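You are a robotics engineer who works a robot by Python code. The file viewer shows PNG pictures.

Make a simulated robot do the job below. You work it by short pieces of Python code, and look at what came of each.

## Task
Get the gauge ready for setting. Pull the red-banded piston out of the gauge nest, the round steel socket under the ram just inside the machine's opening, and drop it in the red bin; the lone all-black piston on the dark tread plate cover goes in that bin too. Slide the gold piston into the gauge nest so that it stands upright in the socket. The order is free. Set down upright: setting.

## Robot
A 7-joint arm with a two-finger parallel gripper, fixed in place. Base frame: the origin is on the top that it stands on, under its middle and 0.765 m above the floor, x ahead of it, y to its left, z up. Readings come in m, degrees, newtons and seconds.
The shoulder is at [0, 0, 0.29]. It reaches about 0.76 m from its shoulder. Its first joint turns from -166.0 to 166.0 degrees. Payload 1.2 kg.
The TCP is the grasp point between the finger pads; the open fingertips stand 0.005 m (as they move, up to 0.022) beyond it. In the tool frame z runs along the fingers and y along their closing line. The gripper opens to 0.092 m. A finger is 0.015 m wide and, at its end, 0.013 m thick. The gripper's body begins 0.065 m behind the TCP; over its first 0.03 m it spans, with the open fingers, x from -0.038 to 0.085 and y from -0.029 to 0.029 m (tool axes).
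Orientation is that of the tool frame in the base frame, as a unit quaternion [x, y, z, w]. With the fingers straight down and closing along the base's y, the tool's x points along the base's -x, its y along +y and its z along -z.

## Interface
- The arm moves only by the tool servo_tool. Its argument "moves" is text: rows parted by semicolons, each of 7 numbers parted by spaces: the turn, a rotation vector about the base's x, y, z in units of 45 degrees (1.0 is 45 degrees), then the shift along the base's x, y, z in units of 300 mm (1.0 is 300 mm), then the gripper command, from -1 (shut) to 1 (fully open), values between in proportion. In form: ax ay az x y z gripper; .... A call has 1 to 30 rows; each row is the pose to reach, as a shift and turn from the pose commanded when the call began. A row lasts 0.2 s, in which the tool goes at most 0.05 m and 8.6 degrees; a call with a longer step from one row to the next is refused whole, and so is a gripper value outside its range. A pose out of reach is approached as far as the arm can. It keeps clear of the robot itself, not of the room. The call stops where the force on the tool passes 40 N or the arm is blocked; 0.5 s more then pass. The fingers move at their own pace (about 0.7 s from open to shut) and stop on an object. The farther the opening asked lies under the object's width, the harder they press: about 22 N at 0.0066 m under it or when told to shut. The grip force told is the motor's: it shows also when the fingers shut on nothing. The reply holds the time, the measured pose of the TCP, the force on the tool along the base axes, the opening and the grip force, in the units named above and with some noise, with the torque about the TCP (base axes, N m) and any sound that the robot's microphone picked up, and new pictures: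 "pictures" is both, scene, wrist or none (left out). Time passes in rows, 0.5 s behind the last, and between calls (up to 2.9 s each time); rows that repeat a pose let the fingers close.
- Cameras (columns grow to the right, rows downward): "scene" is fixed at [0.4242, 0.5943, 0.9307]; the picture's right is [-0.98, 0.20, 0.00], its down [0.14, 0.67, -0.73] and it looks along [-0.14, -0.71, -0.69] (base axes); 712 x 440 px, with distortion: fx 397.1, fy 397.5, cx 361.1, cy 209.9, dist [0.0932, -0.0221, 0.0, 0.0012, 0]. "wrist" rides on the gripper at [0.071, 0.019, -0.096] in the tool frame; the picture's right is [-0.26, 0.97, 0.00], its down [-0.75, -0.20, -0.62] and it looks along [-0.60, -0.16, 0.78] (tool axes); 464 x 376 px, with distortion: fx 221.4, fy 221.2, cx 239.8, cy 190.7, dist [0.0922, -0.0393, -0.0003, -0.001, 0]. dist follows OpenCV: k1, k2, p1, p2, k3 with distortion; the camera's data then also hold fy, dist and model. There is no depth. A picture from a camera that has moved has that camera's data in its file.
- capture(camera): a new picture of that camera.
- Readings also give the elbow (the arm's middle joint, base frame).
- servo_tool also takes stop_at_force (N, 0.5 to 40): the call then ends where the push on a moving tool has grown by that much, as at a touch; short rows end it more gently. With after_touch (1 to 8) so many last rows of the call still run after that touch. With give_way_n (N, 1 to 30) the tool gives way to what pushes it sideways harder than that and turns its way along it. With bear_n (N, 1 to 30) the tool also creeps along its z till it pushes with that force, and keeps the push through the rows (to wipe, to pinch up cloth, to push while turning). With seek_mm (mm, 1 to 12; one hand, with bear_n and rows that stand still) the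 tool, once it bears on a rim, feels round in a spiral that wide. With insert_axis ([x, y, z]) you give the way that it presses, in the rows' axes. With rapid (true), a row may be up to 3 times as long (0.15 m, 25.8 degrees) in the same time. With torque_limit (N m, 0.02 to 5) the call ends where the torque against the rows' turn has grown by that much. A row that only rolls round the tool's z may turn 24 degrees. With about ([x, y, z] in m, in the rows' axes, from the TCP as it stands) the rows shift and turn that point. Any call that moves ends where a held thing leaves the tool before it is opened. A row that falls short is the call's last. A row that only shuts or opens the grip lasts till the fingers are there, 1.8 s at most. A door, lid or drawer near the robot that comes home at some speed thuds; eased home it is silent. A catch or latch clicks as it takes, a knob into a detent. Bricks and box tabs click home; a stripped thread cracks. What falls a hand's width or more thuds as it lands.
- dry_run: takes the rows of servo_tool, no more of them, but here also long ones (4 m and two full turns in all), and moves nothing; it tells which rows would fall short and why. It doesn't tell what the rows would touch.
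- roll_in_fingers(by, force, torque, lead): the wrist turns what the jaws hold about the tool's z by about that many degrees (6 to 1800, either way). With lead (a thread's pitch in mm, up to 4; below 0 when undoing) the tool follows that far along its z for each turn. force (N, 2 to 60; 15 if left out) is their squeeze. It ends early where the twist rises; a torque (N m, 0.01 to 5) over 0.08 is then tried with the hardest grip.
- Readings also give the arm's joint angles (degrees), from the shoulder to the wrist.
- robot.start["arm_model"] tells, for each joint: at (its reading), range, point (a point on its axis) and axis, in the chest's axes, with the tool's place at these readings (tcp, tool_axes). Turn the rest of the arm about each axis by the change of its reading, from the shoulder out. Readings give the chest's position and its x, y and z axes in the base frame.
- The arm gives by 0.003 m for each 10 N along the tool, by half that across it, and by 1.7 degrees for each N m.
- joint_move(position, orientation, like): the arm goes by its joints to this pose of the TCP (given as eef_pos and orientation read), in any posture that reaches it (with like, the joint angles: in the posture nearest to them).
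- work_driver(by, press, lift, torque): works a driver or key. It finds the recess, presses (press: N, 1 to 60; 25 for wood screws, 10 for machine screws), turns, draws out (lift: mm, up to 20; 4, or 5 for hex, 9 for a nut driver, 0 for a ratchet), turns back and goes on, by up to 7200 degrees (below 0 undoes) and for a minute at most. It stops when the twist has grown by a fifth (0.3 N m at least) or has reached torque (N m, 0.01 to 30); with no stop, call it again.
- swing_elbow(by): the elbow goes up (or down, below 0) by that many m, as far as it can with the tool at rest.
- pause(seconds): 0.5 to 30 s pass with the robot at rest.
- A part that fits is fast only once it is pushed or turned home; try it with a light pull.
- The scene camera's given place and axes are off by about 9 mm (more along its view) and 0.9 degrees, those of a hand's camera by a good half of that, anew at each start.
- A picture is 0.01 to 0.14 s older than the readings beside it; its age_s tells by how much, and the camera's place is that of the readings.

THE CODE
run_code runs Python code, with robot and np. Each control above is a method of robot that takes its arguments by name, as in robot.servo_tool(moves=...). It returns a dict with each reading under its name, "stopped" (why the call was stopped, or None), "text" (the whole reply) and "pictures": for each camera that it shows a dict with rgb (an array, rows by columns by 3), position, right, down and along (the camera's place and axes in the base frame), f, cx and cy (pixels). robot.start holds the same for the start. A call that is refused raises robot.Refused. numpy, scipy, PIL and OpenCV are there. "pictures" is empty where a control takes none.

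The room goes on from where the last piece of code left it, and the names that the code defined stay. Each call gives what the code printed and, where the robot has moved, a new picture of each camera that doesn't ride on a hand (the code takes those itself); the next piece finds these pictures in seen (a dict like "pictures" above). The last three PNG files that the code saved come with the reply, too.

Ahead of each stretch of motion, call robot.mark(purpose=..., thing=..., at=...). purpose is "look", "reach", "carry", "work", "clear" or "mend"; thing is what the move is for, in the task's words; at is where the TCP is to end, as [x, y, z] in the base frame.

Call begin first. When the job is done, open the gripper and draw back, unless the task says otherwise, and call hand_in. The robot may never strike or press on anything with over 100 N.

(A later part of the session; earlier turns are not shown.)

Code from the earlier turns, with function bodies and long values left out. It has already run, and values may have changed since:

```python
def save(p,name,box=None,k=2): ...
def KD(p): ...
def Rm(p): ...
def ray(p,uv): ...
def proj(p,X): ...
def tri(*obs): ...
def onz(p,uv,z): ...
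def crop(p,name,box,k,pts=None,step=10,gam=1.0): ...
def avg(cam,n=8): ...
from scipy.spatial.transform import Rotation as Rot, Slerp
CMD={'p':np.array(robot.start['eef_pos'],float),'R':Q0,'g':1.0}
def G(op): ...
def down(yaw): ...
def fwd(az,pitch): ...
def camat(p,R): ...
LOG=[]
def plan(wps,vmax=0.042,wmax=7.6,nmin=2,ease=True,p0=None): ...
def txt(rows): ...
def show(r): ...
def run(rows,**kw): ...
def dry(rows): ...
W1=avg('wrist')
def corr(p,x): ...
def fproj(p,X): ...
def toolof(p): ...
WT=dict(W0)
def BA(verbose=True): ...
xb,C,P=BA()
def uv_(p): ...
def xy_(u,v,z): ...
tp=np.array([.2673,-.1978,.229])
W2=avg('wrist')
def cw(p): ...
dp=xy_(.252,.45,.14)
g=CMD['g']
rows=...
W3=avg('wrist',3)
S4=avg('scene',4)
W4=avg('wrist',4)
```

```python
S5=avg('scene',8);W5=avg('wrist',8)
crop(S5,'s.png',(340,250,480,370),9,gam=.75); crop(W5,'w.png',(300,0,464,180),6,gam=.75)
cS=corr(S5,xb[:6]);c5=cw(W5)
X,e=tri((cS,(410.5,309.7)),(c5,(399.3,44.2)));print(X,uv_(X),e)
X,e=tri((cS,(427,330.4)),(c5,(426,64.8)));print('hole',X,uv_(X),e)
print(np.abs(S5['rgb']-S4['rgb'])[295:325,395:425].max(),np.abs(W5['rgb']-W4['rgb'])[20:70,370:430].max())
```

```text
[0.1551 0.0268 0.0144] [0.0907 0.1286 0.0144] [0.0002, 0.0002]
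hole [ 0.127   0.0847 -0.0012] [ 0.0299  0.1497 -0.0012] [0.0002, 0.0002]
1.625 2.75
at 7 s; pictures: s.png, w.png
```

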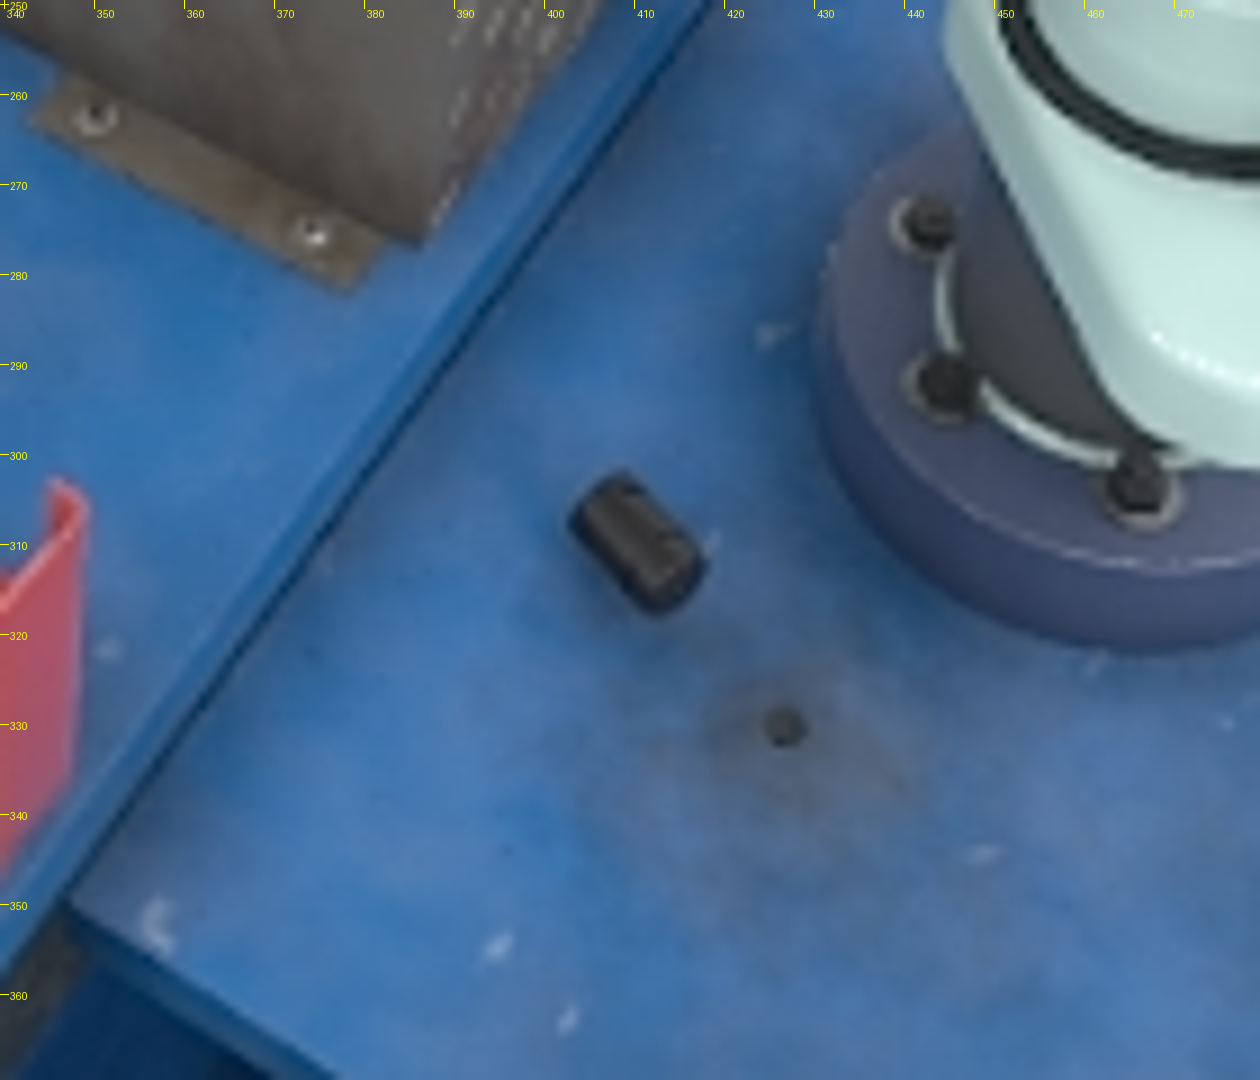

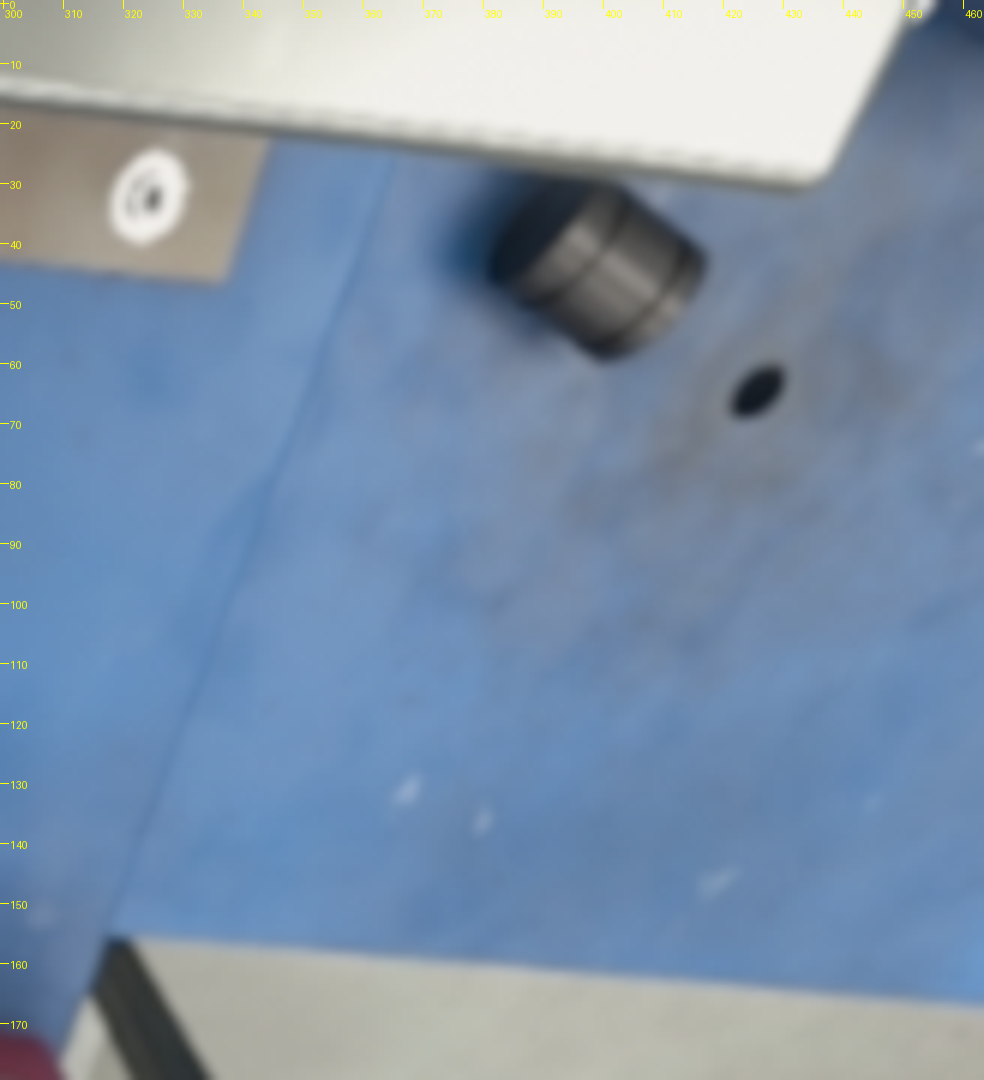

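```python
def cylpts(c,ax,segs,n=48):
    ax=np.array(ax,float);ax/=np.linalg.norm(ax); a=np.cross(ax,[0,0,1.]) if abs(ax[2])<.9 else np.cross(ax,[1.,0,0]); a/=np.linalg.norm(a); b=np.cross(ax,a)
    t=np.linspace(0,2*np.pi,n,endpoint=False)
    return np.concatenate([np.array(c)+h*ax+r*(np.outer(np.cos(t),a)+np.outer(np.sin(t),b)) for h,r in segs])
a=onz(cS,(406,304.8),.013);b=onz(cS,(415,314.8),.013);print(a,b,np.degrees(np.arctan2(*(b-a)[[1,0]])))
a=onz(c5,(390,37.5),.013);b=onz(c5,(408.5,50.5),.013);print(a,b,np.degrees(np.arctan2(*(b-a)[[1,0]])))
X,e=tri((cS,(374.4,275.2)),(c5,(324.3,32.3)));print('tab bolt',uv_(X),e)
print('table edge',[uv_(onz(c5,q,.075)) for q in [(365,25),(318,155)]],[uv_(onz(cS,q,.075)) for q in [(413.5,250),(345,337)]])
print('ring',[onz(cS,q,0.0) for q in [(433,304),(445,317),(466,322)]])
gp=np.array([.1551,.0268,.025])
rows=plan([([.27,.05,.28],down(5),G(.04)),([.205,.075,.18],down(-55),G(.055)),([.168,.04,.085],down(-65),G(.055)),(gp,down(-65),G(.055))]);print(len(rows));d=dry(rows);print(d.keys())
```

```text
[0.1618 0.0089 0.013 ] [0.1474 0.043  0.013 ] 112.93398937057012
[0.1619 0.0118 0.013 ] [0.1474 0.0428 0.013 ] 115.17199412390248
tab bolt [0.2105 0.1229 0.0702] [0.0005, 0.0005]
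table edge [array([0.1715, 0.1132, 0.075 ]), array([0.1693, 0.2694, 0.075 ])] [array([ 0.1619, -0.0141,  0.075 ]), array([0.1719, 0.3184, 0.075 ])]
ring [array([ 0.0843,  0.0125, -0.    ]), array([0.0667, 0.057 , 0.    ]), array([0.0177, 0.0814, 0.    ])]
22
would fall short: row 18, 19, 20, 21, 22 (row 18: joint 4 at its end (1 is at the shoulder); short by 0.025 m and 2.0 degrees; no clear posture reaches the last pose from here; it does with the tool turned by [-6.0, 14.0, 0.0] degrees about the base axes)
dict_keys(['stopped', 'text', 'would fall short', 'pictures'])
at 7 s; pictures: scene
```

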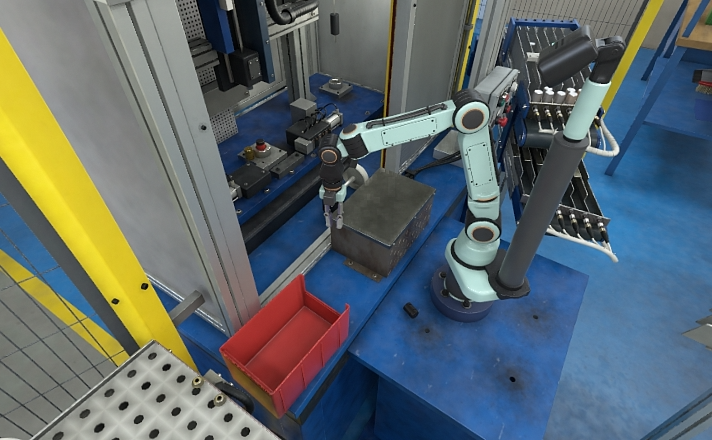

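```python
CMD['p']=toolof(W5)[0].copy(); CMD['R']=Rot.from_matrix(toolof(W5)[1]); print(CMD['p'],CMD['R'].as_quat())
def lean(az,th):
    a=np.radians(az); return Rot.from_rotvec(np.radians(th)*np.array([-np.sin(a),np.cos(a),0]))*down(az)
Rg=lean(24,25); zt=Rg.as_matrix()[:,2]; print(zt,Rg.as_matrix()[:,0])
pc=np.array([.1551,.0268,.013]); gp=pc-.0128*zt; hv=gp-.06*zt; print(gp,hv,uv_(hv))
wp=[(xy_(.19,.225,.265),Rot.from_rotvec(np.radians(10)*np.array([-.4,.91,0]))*down(42),G(.04)),(xy_(.115,.185,.15),Rg,G(.056)),(hv,Rg,G(.056))]
d=dry(plan(wp+[(gp,Rg,G(.056))]))
if 'every row' in d['text']:
    robot.mark(purpose='mend',thing='all-black piston',at=gp.tolist())
    r=run(plan(wp,vmax=.038))
    W6=avg('wrist');c6=cw(W6);print(toolof(W6)[0])
    ax=[np.cos(np.radians(114)),np.sin(np.radians(114)),0]
    crop(W6,'w.png',(0,0,464,376),3,step=20,gam=.7,pts=proj(c6,cylpts(pc,ax,[(-.018,.0125),(.018,.0125)],24)))
```

```text
[ 0.3389 -0.0748  0.2911] [-0.5442  0.839  -0.0011 -0.0028]
[-0.3861 -0.1719 -0.9063] [-0.828  -0.3686  0.4226]
[0.16   0.029  0.0246] [0.1832 0.0393 0.079 ] [0.1017 0.1573 0.079 ]
every row is in reach
{'stopped': None, 'clock': 10.0, 'eef_pos': [0.182, 0.0393, 0.0833], 'orientation': [-0.2, 0.955, -0.047, -0.212], 'contact_force': [-0.7, 0.0, -0.4], 'torque': [-0.03, -0.01, -0.01], 'opening': 0.0555, 'grasp_force': 0.0, 'joint angles': [8.5, 37.1, 32.7, 134.9, 24.6, 36.5, -11.3], 'elbow': [0.195, -0.0148, 0.507]}
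[0.1831 0.0389 0.0845]
at 10 s; pictures: scene, w.png
```

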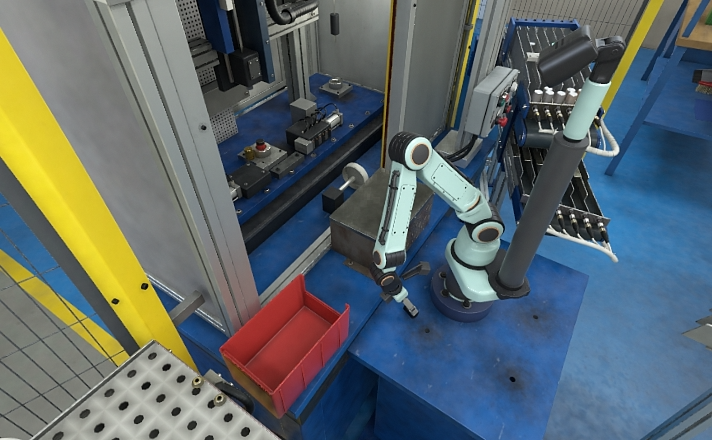

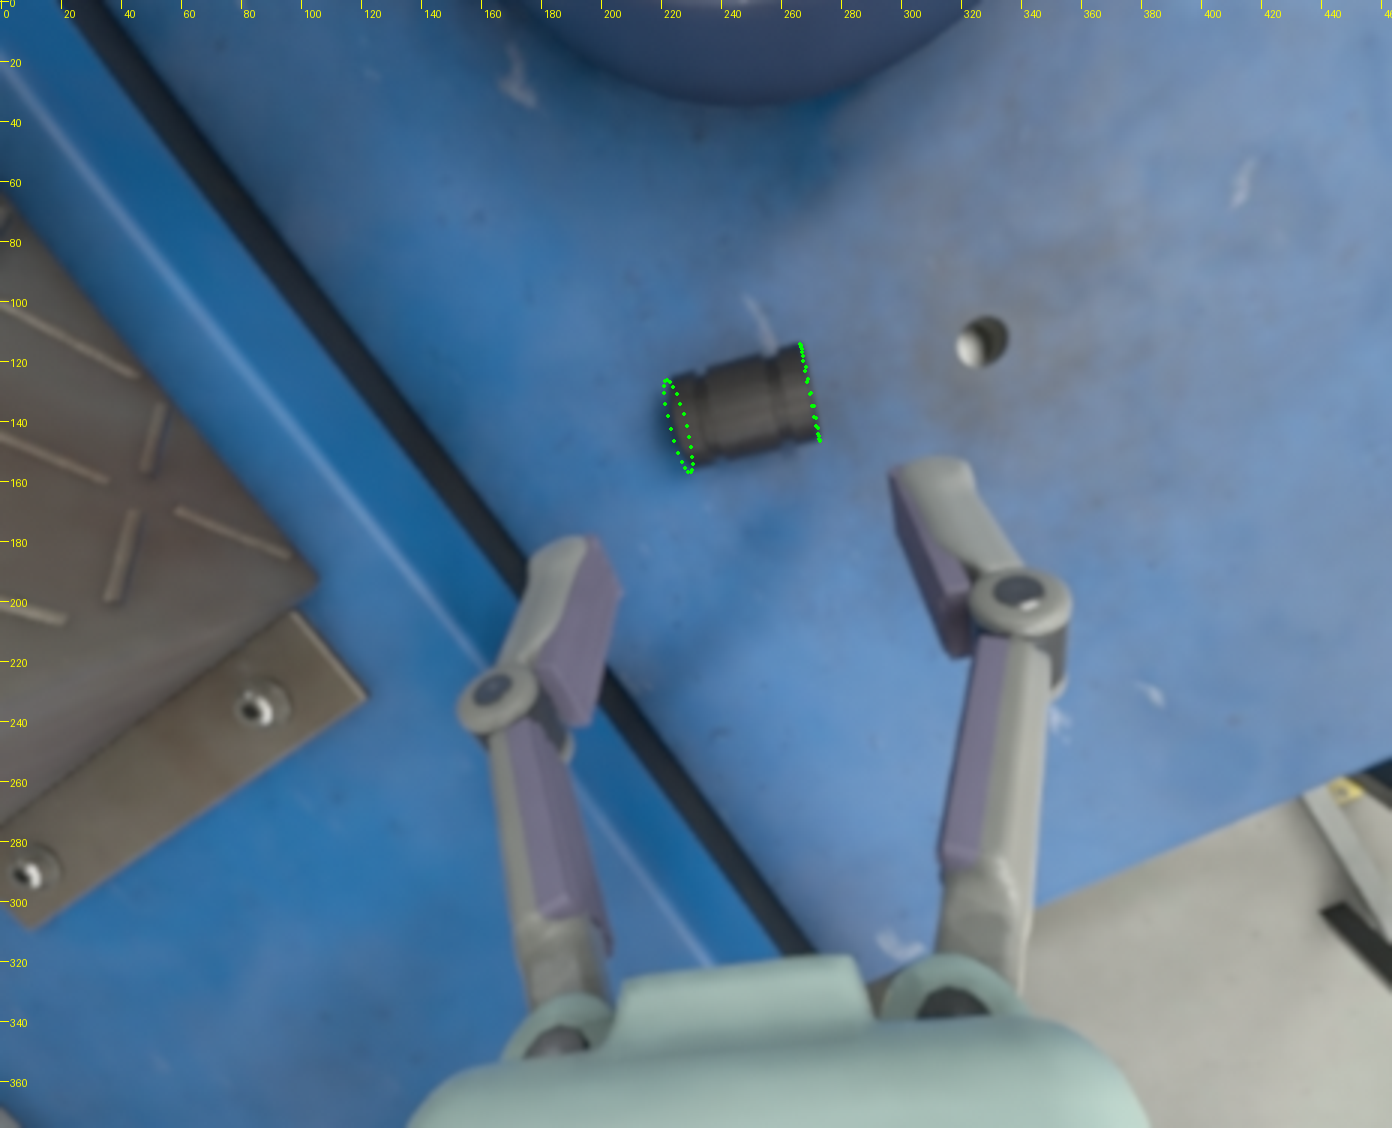

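```python
W7=avg('wrist',4);print(toolof(W7)[0],Rot.from_matrix(toolof(W7)[1]).as_quat(),Rg.as_quat())
ct=corr(WT,xb[6:12])
def onx(p,uv,x):
    o,d=ray(p,uv);return o+d*(x-o[0])/d[0]
for n,q,x in [('Ltip near',(223.5,168),.0075),('Lheel near',(215,209),.0075),('Lheel far',(226,228),-.0075),('Rtip near',(266.5,158.5),.0075),('Rheel far',(280.5,217.5),-.0075),('R mid far',(274.5,190),-.0075),('Lpin',(197,216.5),.0095),('Rpin',(297,197.5),.0095)]:
    print(n,onx(ct,q,x))
t,M=toolof(W2); c2=cw(W2)
for q in [(224.7,205),(274.5,203.5),(250,184),(249.5,223)]: print(M.T@(onz(c2,q,.2349)-t))
crop(W7,'a.png',(200,95,300,175),12,gam=.6); crop(W4,'b.png',(180,130,330,260),8,gam=.6)
```

```text
[0.1831 0.0389 0.0845] [-0.1996  0.9559 -0.0451 -0.2106] [-0.203   0.955  -0.045  -0.2117]
Ltip near [ 0.0075 -0.0128  0.0213]
Lheel near [ 0.0075 -0.0147 -0.0134]
Lheel far [-0.0075 -0.014  -0.0122]
Rtip near [0.0075 0.0127 0.021 ]
Rheel far [-0.0075  0.014  -0.0117]
R mid far [-0.0075  0.0136  0.0103]
Lpin [ 0.0095 -0.0219 -0.0184]
Rpin [ 0.0095  0.0224 -0.0185]
[ 0.0035 -0.0116 -0.0072]
[-0.0019  0.0125 -0.0071]
[ 0.0129  0.0036 -0.0071]
[-0.0122 -0.0027 -0.0072]
at 10 s; pictures: a.png, b.png
```

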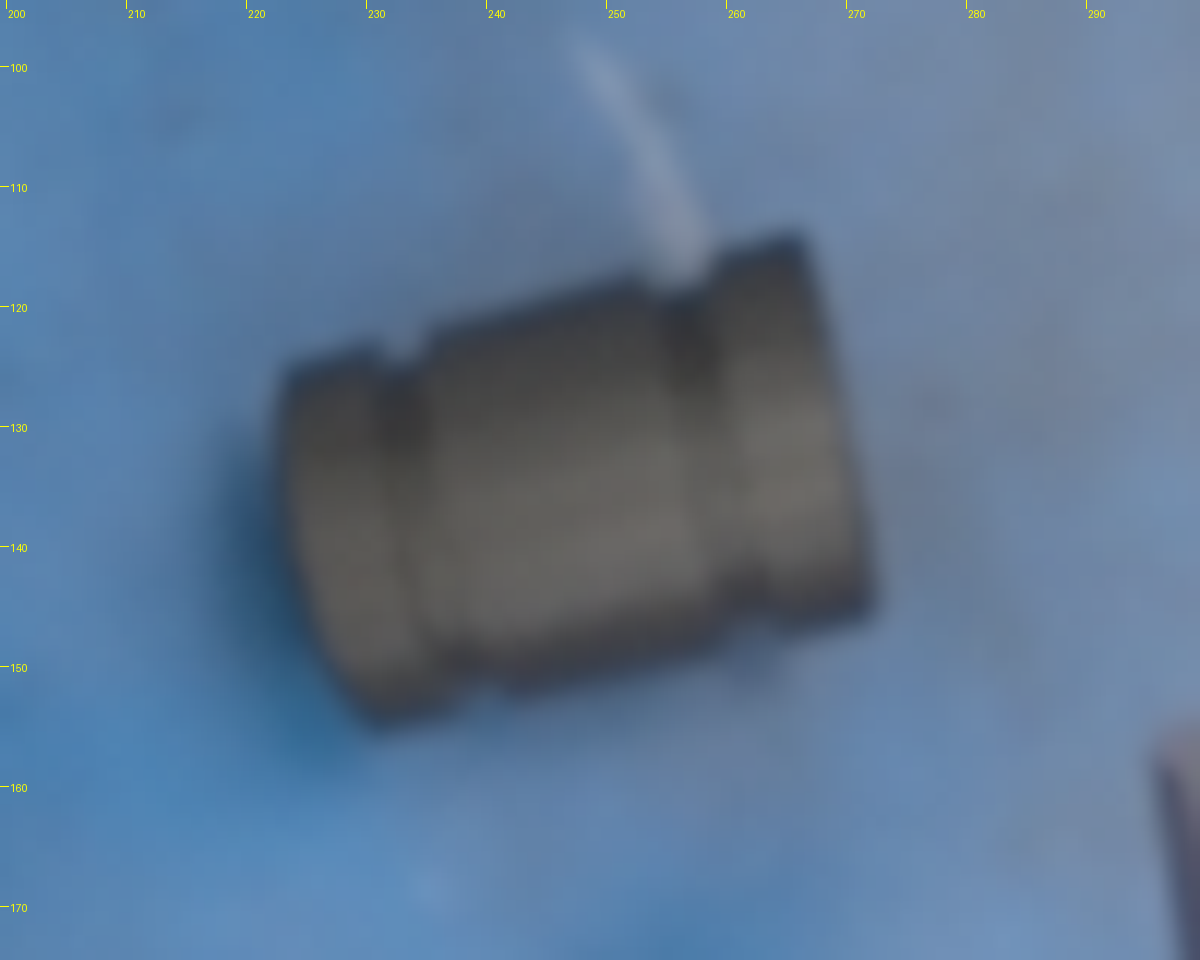

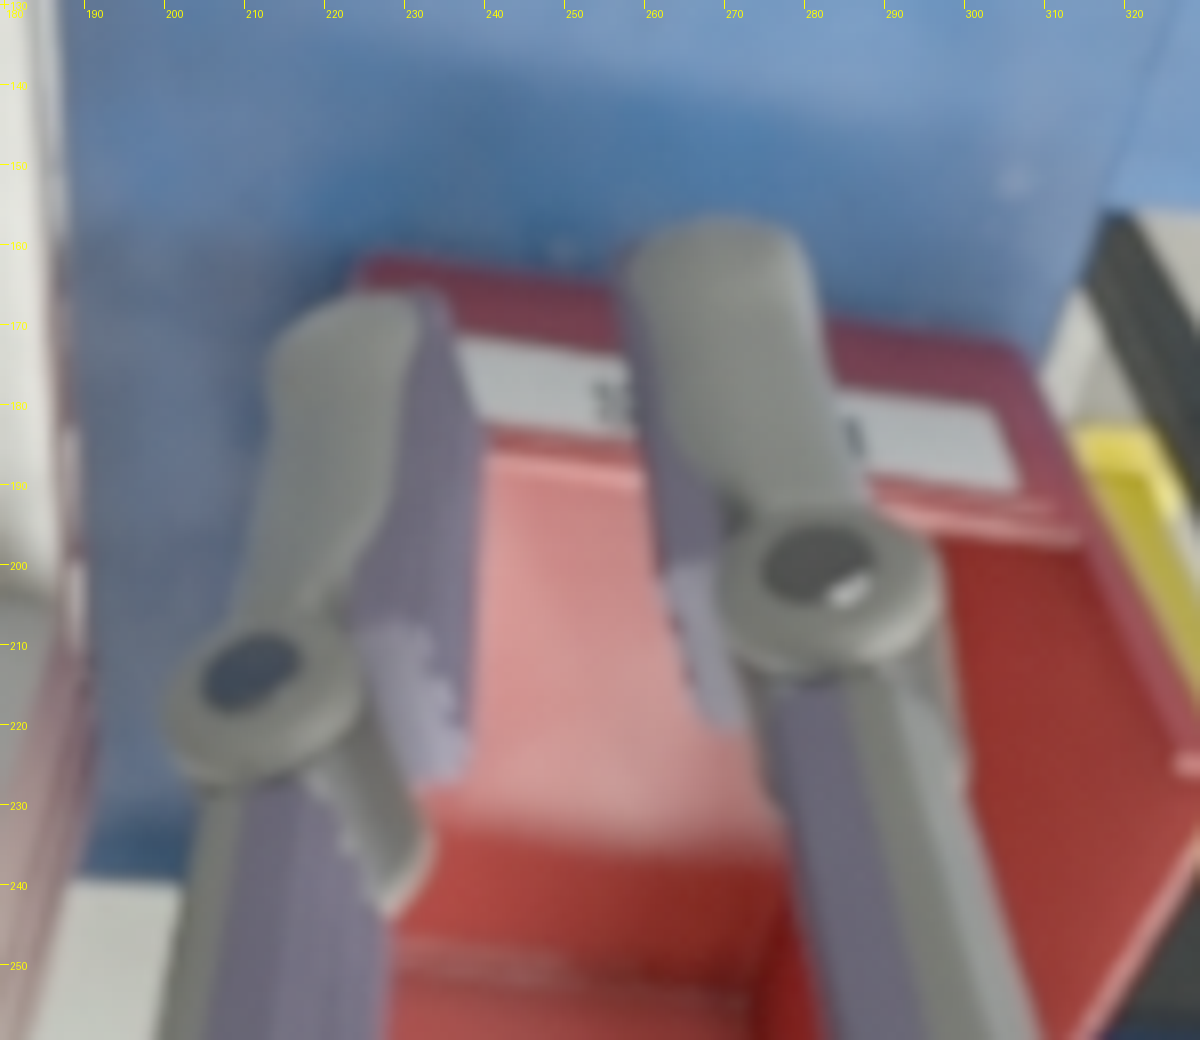

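```python
print(LOG[-1]['text']); print(LOG[-2]['text'])
print(toolof(W3)[0],toolof(W4)[0],toolof(W5)[0])
AM=robot.start['arm_model']; CH=np.array(robot.start['chest position'])
def FK(q):
    R=np.eye(3);t=np.zeros(3);pts=[]
    for a0,qq,pt,ax in zip(AM['at'],q,AM['point'],AM['axis']):
        pt=np.array(pt);ax=np.array(ax)/np.linalg.norm(ax);pts.append(R@pt+t+CH)
        Ri=Rot.from_rotvec(ax*np.radians(qq-a0)).as_matrix(); t=R@(pt-Ri@pt)+t; R=R@Ri
    return R@np.array(AM['tcp'])+t+CH,R@np.array(AM['tool_axes']).T,np.array(pts)
for r in LOG: print(FK(r['joint angles'])[0],r['eef_pos'])
```

```text
clock: 10.0
eef_pos: [0.182, 0.0393, 0.0833]
orientation: [-0.2, 0.955, -0.047, -0.212]
contact_force: [-0.7, 0.0, -0.4]
torque: [-0.03, -0.01, -0.01]
opening: 0.0555
grasp_force: 0.0
joint angles: [8.5, 37.1, 32.7, 134.9, 24.6, 36.5, -11.3]
elbow: [0.195, -0.0148, 0.507]
joints allow a turn about the tool's z of: [180.0, -160.0]
chest position: [0.0004, 0.0002, 0.2901]
chest axes: [[1.0, 0.0, 0.0], [0.0, 1.0, 0.0], [0.0, 0.0, 1.0]]
clock: 6.4
eef_pos: [0.3411, -0.0728, 0.2924]
orientation: [-0.547, 0.837, -0.002, -0.001]
contact_force: [-0.8, -0.1, 0.1]
torque: [0.05, -0.02, 0.01]
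opening: 0.0123
grasp_force: 0.0
joint angles: [25.5, 12.3, 17.8, 101.6, 10.2, 66.4, -83.6]
elbow: [0.0853, -0.0327, 0.5671]
joints allow a turn about the tool's z of: [280.0, -90.0]
chest position: [0.0004, 0.0002, 0.2901]
chest axes: [[1.0, 0.0001, 0.0], [-0.0001, 1.0, 0.0], [0.0, 0.0, 1.0]]
heard: thud
stopped in row 7: the held thing left the tool; the commanded pose is now the measured one
[ 0.3389 -0.0741  0.2909] [ 0.3389 -0.0748  0.2911] [ 0.3389 -0.0748  0.2911]
[ 0.2792 -0.1931  0.3005] [0.2791, -0.1921, 0.2988]
[ 0.2676 -0.1967  0.228 ] [0.2678, -0.1967, 0.2285]
[ 0.3408 -0.072   0.2919] [0.3411, -0.0728, 0.2924]
[0.1834 0.0389 0.0829] [0.182, 0.0393, 0.0833]
at 10 s; pictures: none, as the robot has not moved
```

```python
CMD['p']=np.array([.1831,.0389,.0835])
robot.mark(purpose='mend',thing='all-black piston',at=gp.tolist())
rows=plan([(gp,Rg,G(.056))],vmax=.018)+[(gp,Rg,-1.0)]
r=run(rows)
W8=avg('wrist',4);c8=cw(W8);print(toolof(W8)[0])
crop(W8,'w.png',(140,100,360,280),6,step=20,gam=.6,pts=proj(c8,cylpts(pc,ax,[(-.0175,.0125),(.0175,.0125)],24)))
```

```text
{'stopped': None, 'clock': 12.1, 'eef_pos': [0.1581, 0.0291, 0.0209], 'orientation': [-0.2, 0.955, -0.046, -0.212], 'contact_force': [-0.8, 0.2, 2.3], 'torque': [0.0, 0.04, 0.01], 'opening': 0.036, 'grasp_force': 21.8, 'joint angles': [6.2, 50.0, 28.2, 137.6, 25.7, 21.0, -10.1], 'elbow': [0.2376, -0.0114, 0.4552]}
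[0.1579 0.029  0.0211]
at 12 s; pictures: scene, w.png
```

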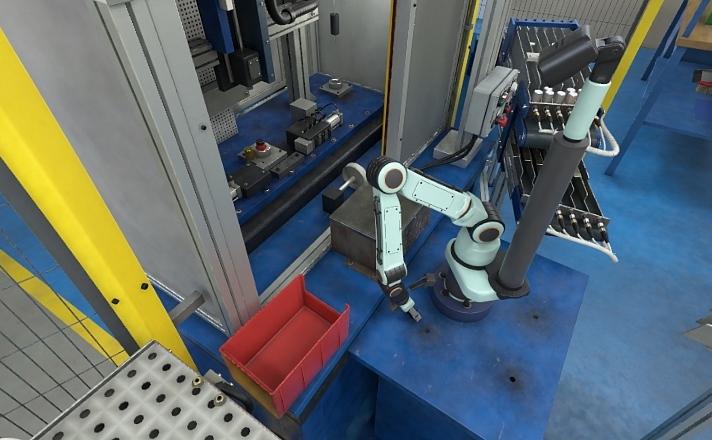

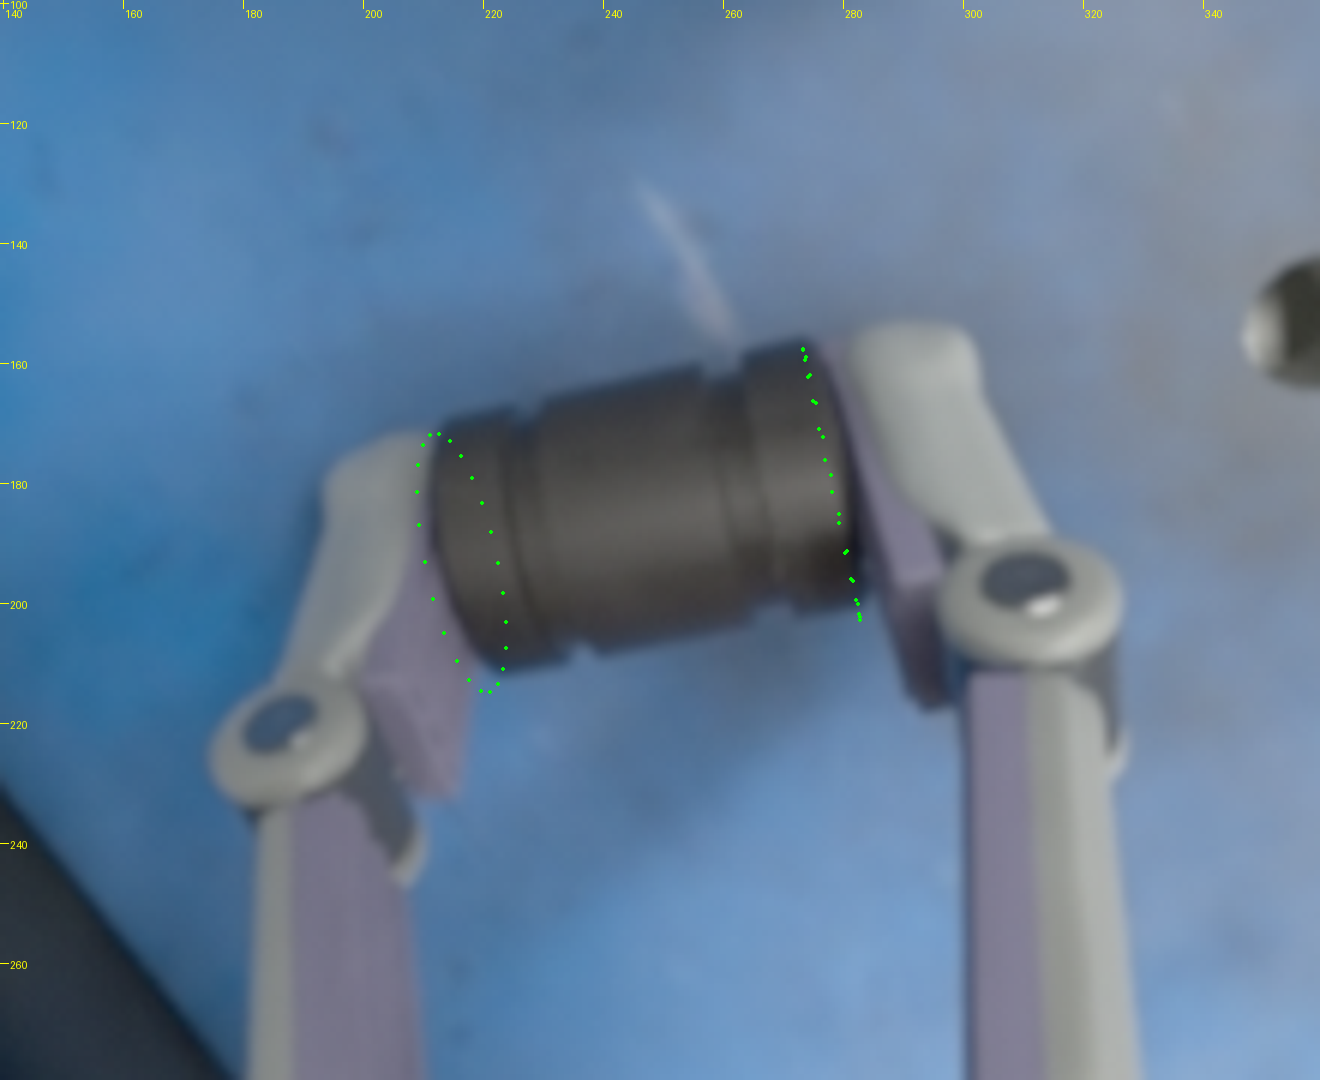

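```python
CMD['p']=np.array([.159,.029,.0205])
dp=xy_(.252,.45,.135)
wp=[(hv,Rg,-1),(xy_(.115,.19,.16),Rg,-1),(xy_(.18,.285,.25),Rot.from_rotvec(np.radians(10)*np.array([-.4,.91,0]))*down(55),-1),(xy_(.245,.42,.235),down(88),-1),(dp,down(95),-1)]
rows=plan(wp,vmax=.03);print(len(rows));d=dry(rows)
if 'every row' in d['text']:
    robot.mark(purpose='mend',thing='all-black piston',at=dp.tolist())
    r=run(rows)
    W9=avg('wrist',3);print(toolof(W9)[0],dp)
    crop(W9,'w.png',(0,0,464,376),2,step=20,gam=.8)
```

```text
21
every row is in reach
{'stopped': None, 'clock': 16.9, 'eef_pos': [0.4971, 0.1417, 0.1369], 'orientation': [0.736, -0.677, 0.001, 0.0], 'contact_force': [-0.5, 0.2, -1.4], 'torque': [-0.03, -0.04, -0.02], 'opening': 0.036, 'grasp_force': 22.3, 'joint angles': [-14.3, 57.8, 6.3, 57.6, 12.5, 64.3, -88.3], 'elbow': [0.251, 0.0649, 0.4195]}
[0.4977 0.1407 0.1347] [0.4964 0.14   0.135 ]
at 17 s; pictures: scene, w.png
```

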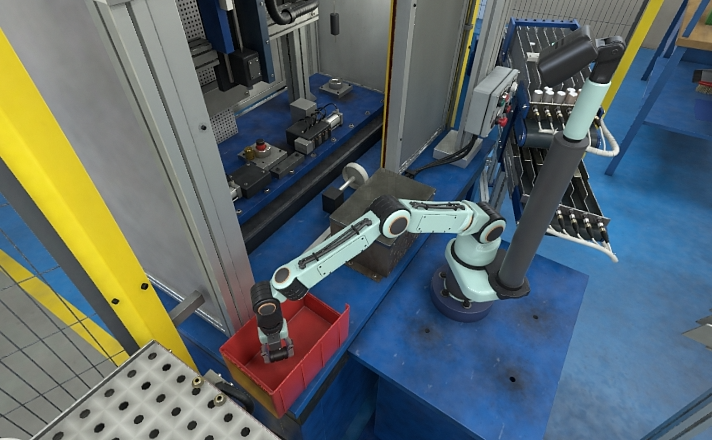

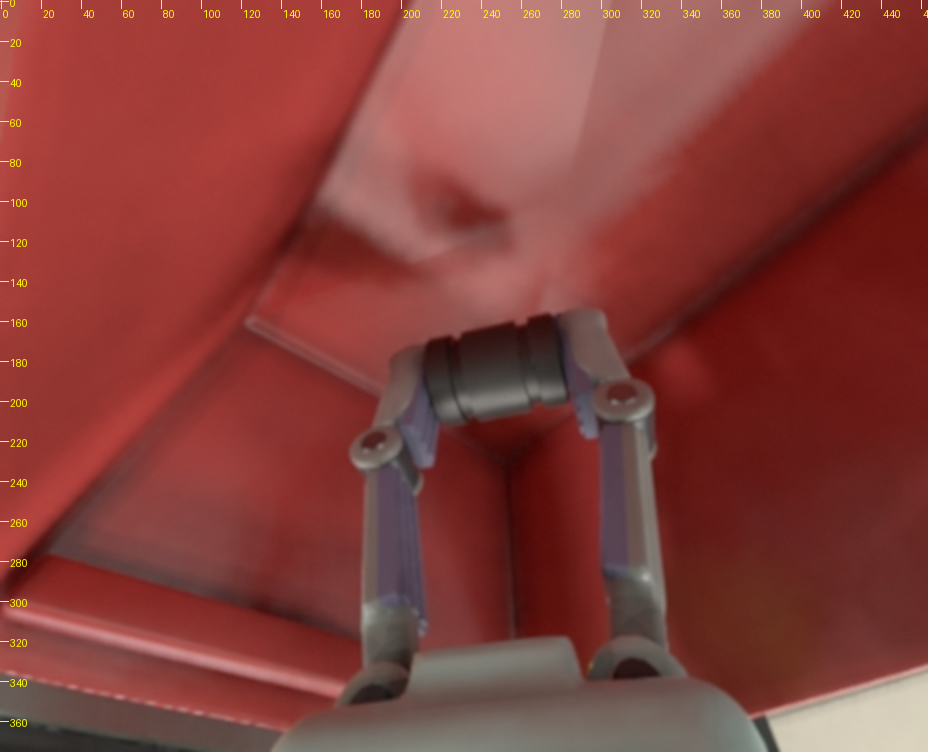

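```python
Rn=fwd(-45,22); zn=Rn.as_matrix()[:,2]
pre=xy_(.635,-.008,.283)
def pd(yaw,pitch): return fwd(yaw-180,pitch)
go=G(.056)
wp=[(xy_(.248,.43,.225),down(97),go),(xy_(.29,.27,.30),pd(122,80),go),(xy_(.46,.075,.325),pd(135,50),go),(pre,Rn,go)]
rows=plan(wp);print(len(rows));d=dry(rows+[(xy_(.71,-.008,.237),Rn,go),(xy_(.722,.034,.23),Rn,go),(xy_(.722,.034,.27),Rn,go)])
c=cw(camat(pre,Rn));print(proj(c,[P['redtop'],P['goldtop'],P['hole'],P['scr2']]))
```

```text
20
every row is in reach
[[247.4449 133.6278]
 [206.5957 143.5651]
 [220.7454 204.4592]
 [159.8413 199.3709]]
at 17 s; pictures: scene
```

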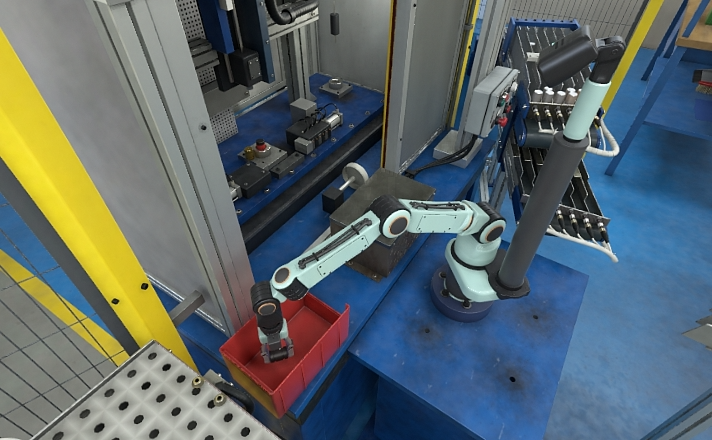

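```python
robot.mark(purpose='clear',thing='all-black piston',at=dp.tolist())
r=run([(CMD['p'].copy(),CMD['R'],go)]); print(r['text'])
Wb=avg('wrist',2); crop(Wb,'b.png',(0,0,464,376),2,step=20,gam=.8)
if r['opening']>.05:
    robot.mark(purpose='reach',thing='red-banded piston',at=xy_(.71,-.008,.237).tolist())
    r=run(plan(wp))
    W10=avg('wrist');print(toolof(W10)[0],pre,Rot.from_matrix(toolof(W10)[1]).as_quat(),Rn.as_quat())
    crop(W10,'w.png',(0,0,464,376),3,step=20,gam=.8,pts=proj(cw(W10),[P[k] for k in ['redtop','goldtop','hole','scr1','scr2','blk','b1']]))
```

```text
{'stopped': None, 'clock': 17.7, 'eef_pos': [0.4972, 0.1417, 0.1368], 'orientation': [0.736, -0.677, 0.001, 0.0], 'contact_force': [0.1, -0.1, 0.8], 'torque': [0.02, 0.02, 0.02], 'opening': 0.0561, 'grasp_force': 0.0, 'joint angles': [-14.3, 57.8, 6.2, 57.5, 12.4, 64.3, -88.3], 'elbow': [0.2509, 0.0672, 0.4217]}
clock: 17.7
eef_pos: [0.4972, 0.1417, 0.1368]
orientation: [0.736, -0.677, 0.001, 0.0]
contact_force: [0.1, -0.1, 0.8]
mean force: [-0.16, 0.13, -0.4]
torque: [0.02, 0.02, 0.02]
opening: 0.0561
grasp_force: 0.0
joint angles: [-14.3, 57.8, 6.2, 57.5, 12.4, 64.3, -88.3]
elbow: [0.2509, 0.0672, 0.4217]
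joints allow a turn about the tool's z of: [320.0, -170.0]
chest position: [0.0004, 0.0002, 0.2901]
chest axes: [[1.0, 0.0, 0.0], [0.0, 1.0, 0.0], [0.0, 0.0, 1.0]]
{'stopped': None, 'clock': 22.4, 'eef_pos': [0.4424, -0.4547, 0.2825], 'orientation': [0.765, -0.32, 0.518, 0.212], 'contact_force': [0.0, -0.2, -0.3], 'torque': [0.01, 0.0, -0.02], 'opening': 0.0561, 'grasp_force': 0.1, 'joint angles': [25.8, 45.9, -35.0, 83.2, -15.2, -15.1, -162.9], 'elbow': [0.1958, -0.1133, 0.4737]}
[ 0.4435 -0.4549  0.2825] [ 0.4434 -0.4547  0.283 ] [ 0.7642 -0.3213  0.5175  0.212 ] [ 0.7659 -0.3173  0.5166  0.214 ]
at 22 s; pictures: scene, b.png, w.png
```

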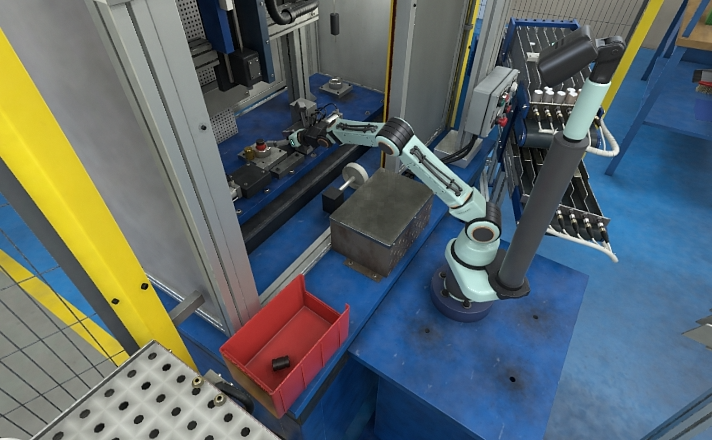

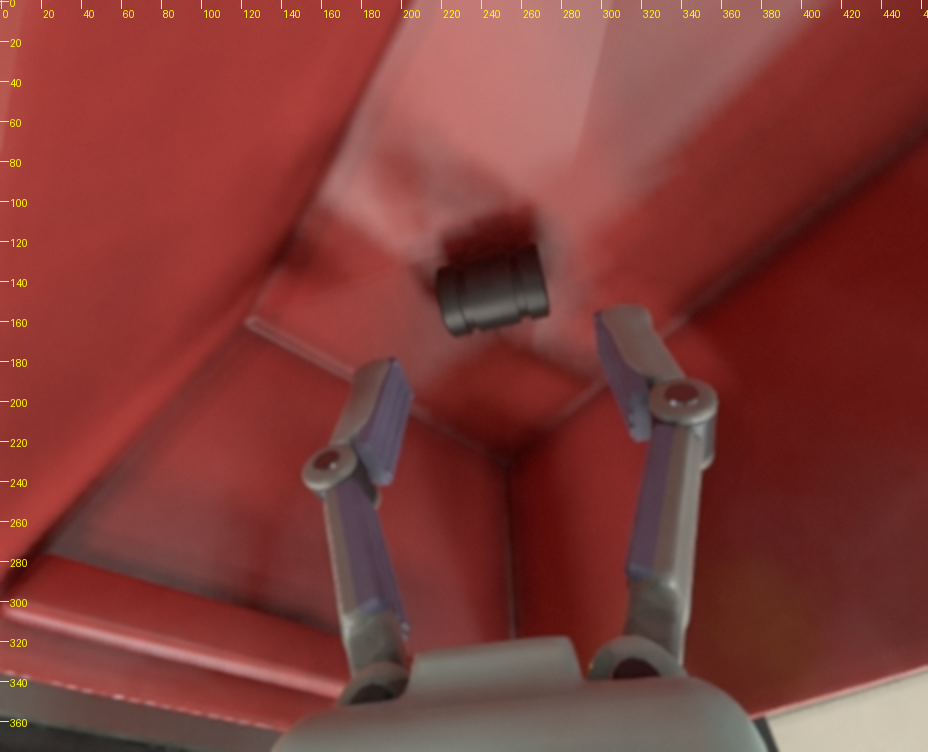

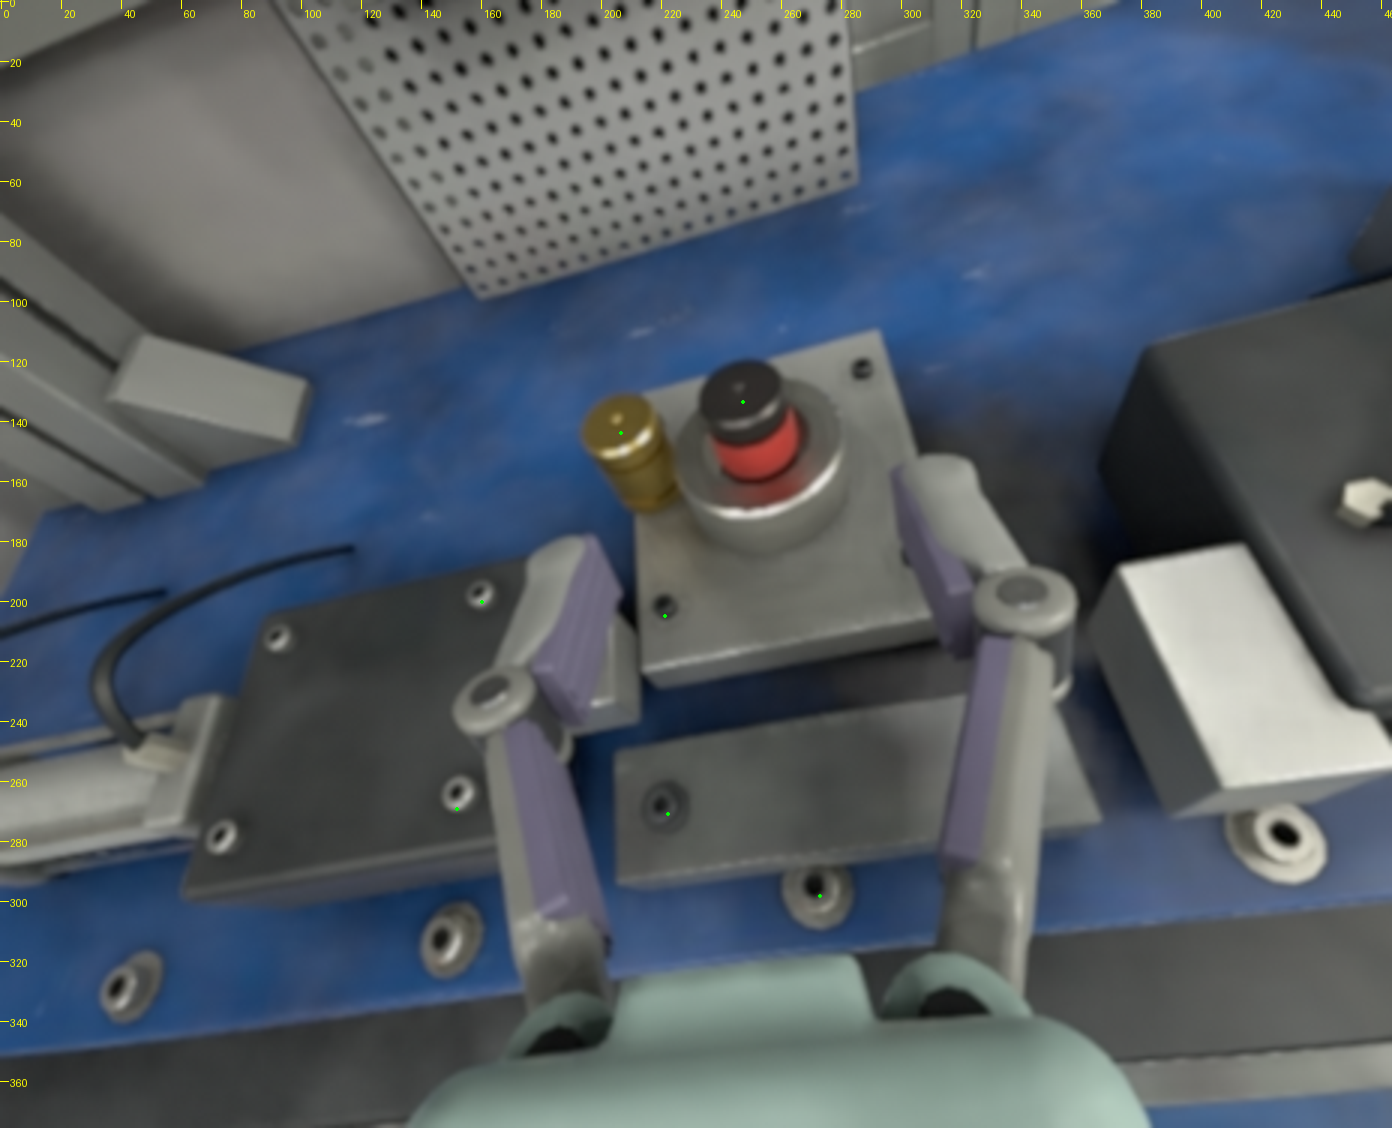

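```python
S10=avg('scene',8)
crop(W10,'a.png',(185,100,315,235),10,gam=.7); crop(W10,'b.png',(20,175,300,345),5,gam=.7); crop(S10,'c.png',(225,80,345,200),9,gam=.7)
```

```text
at 22 s; pictures: a.png, b.png, c.png
```

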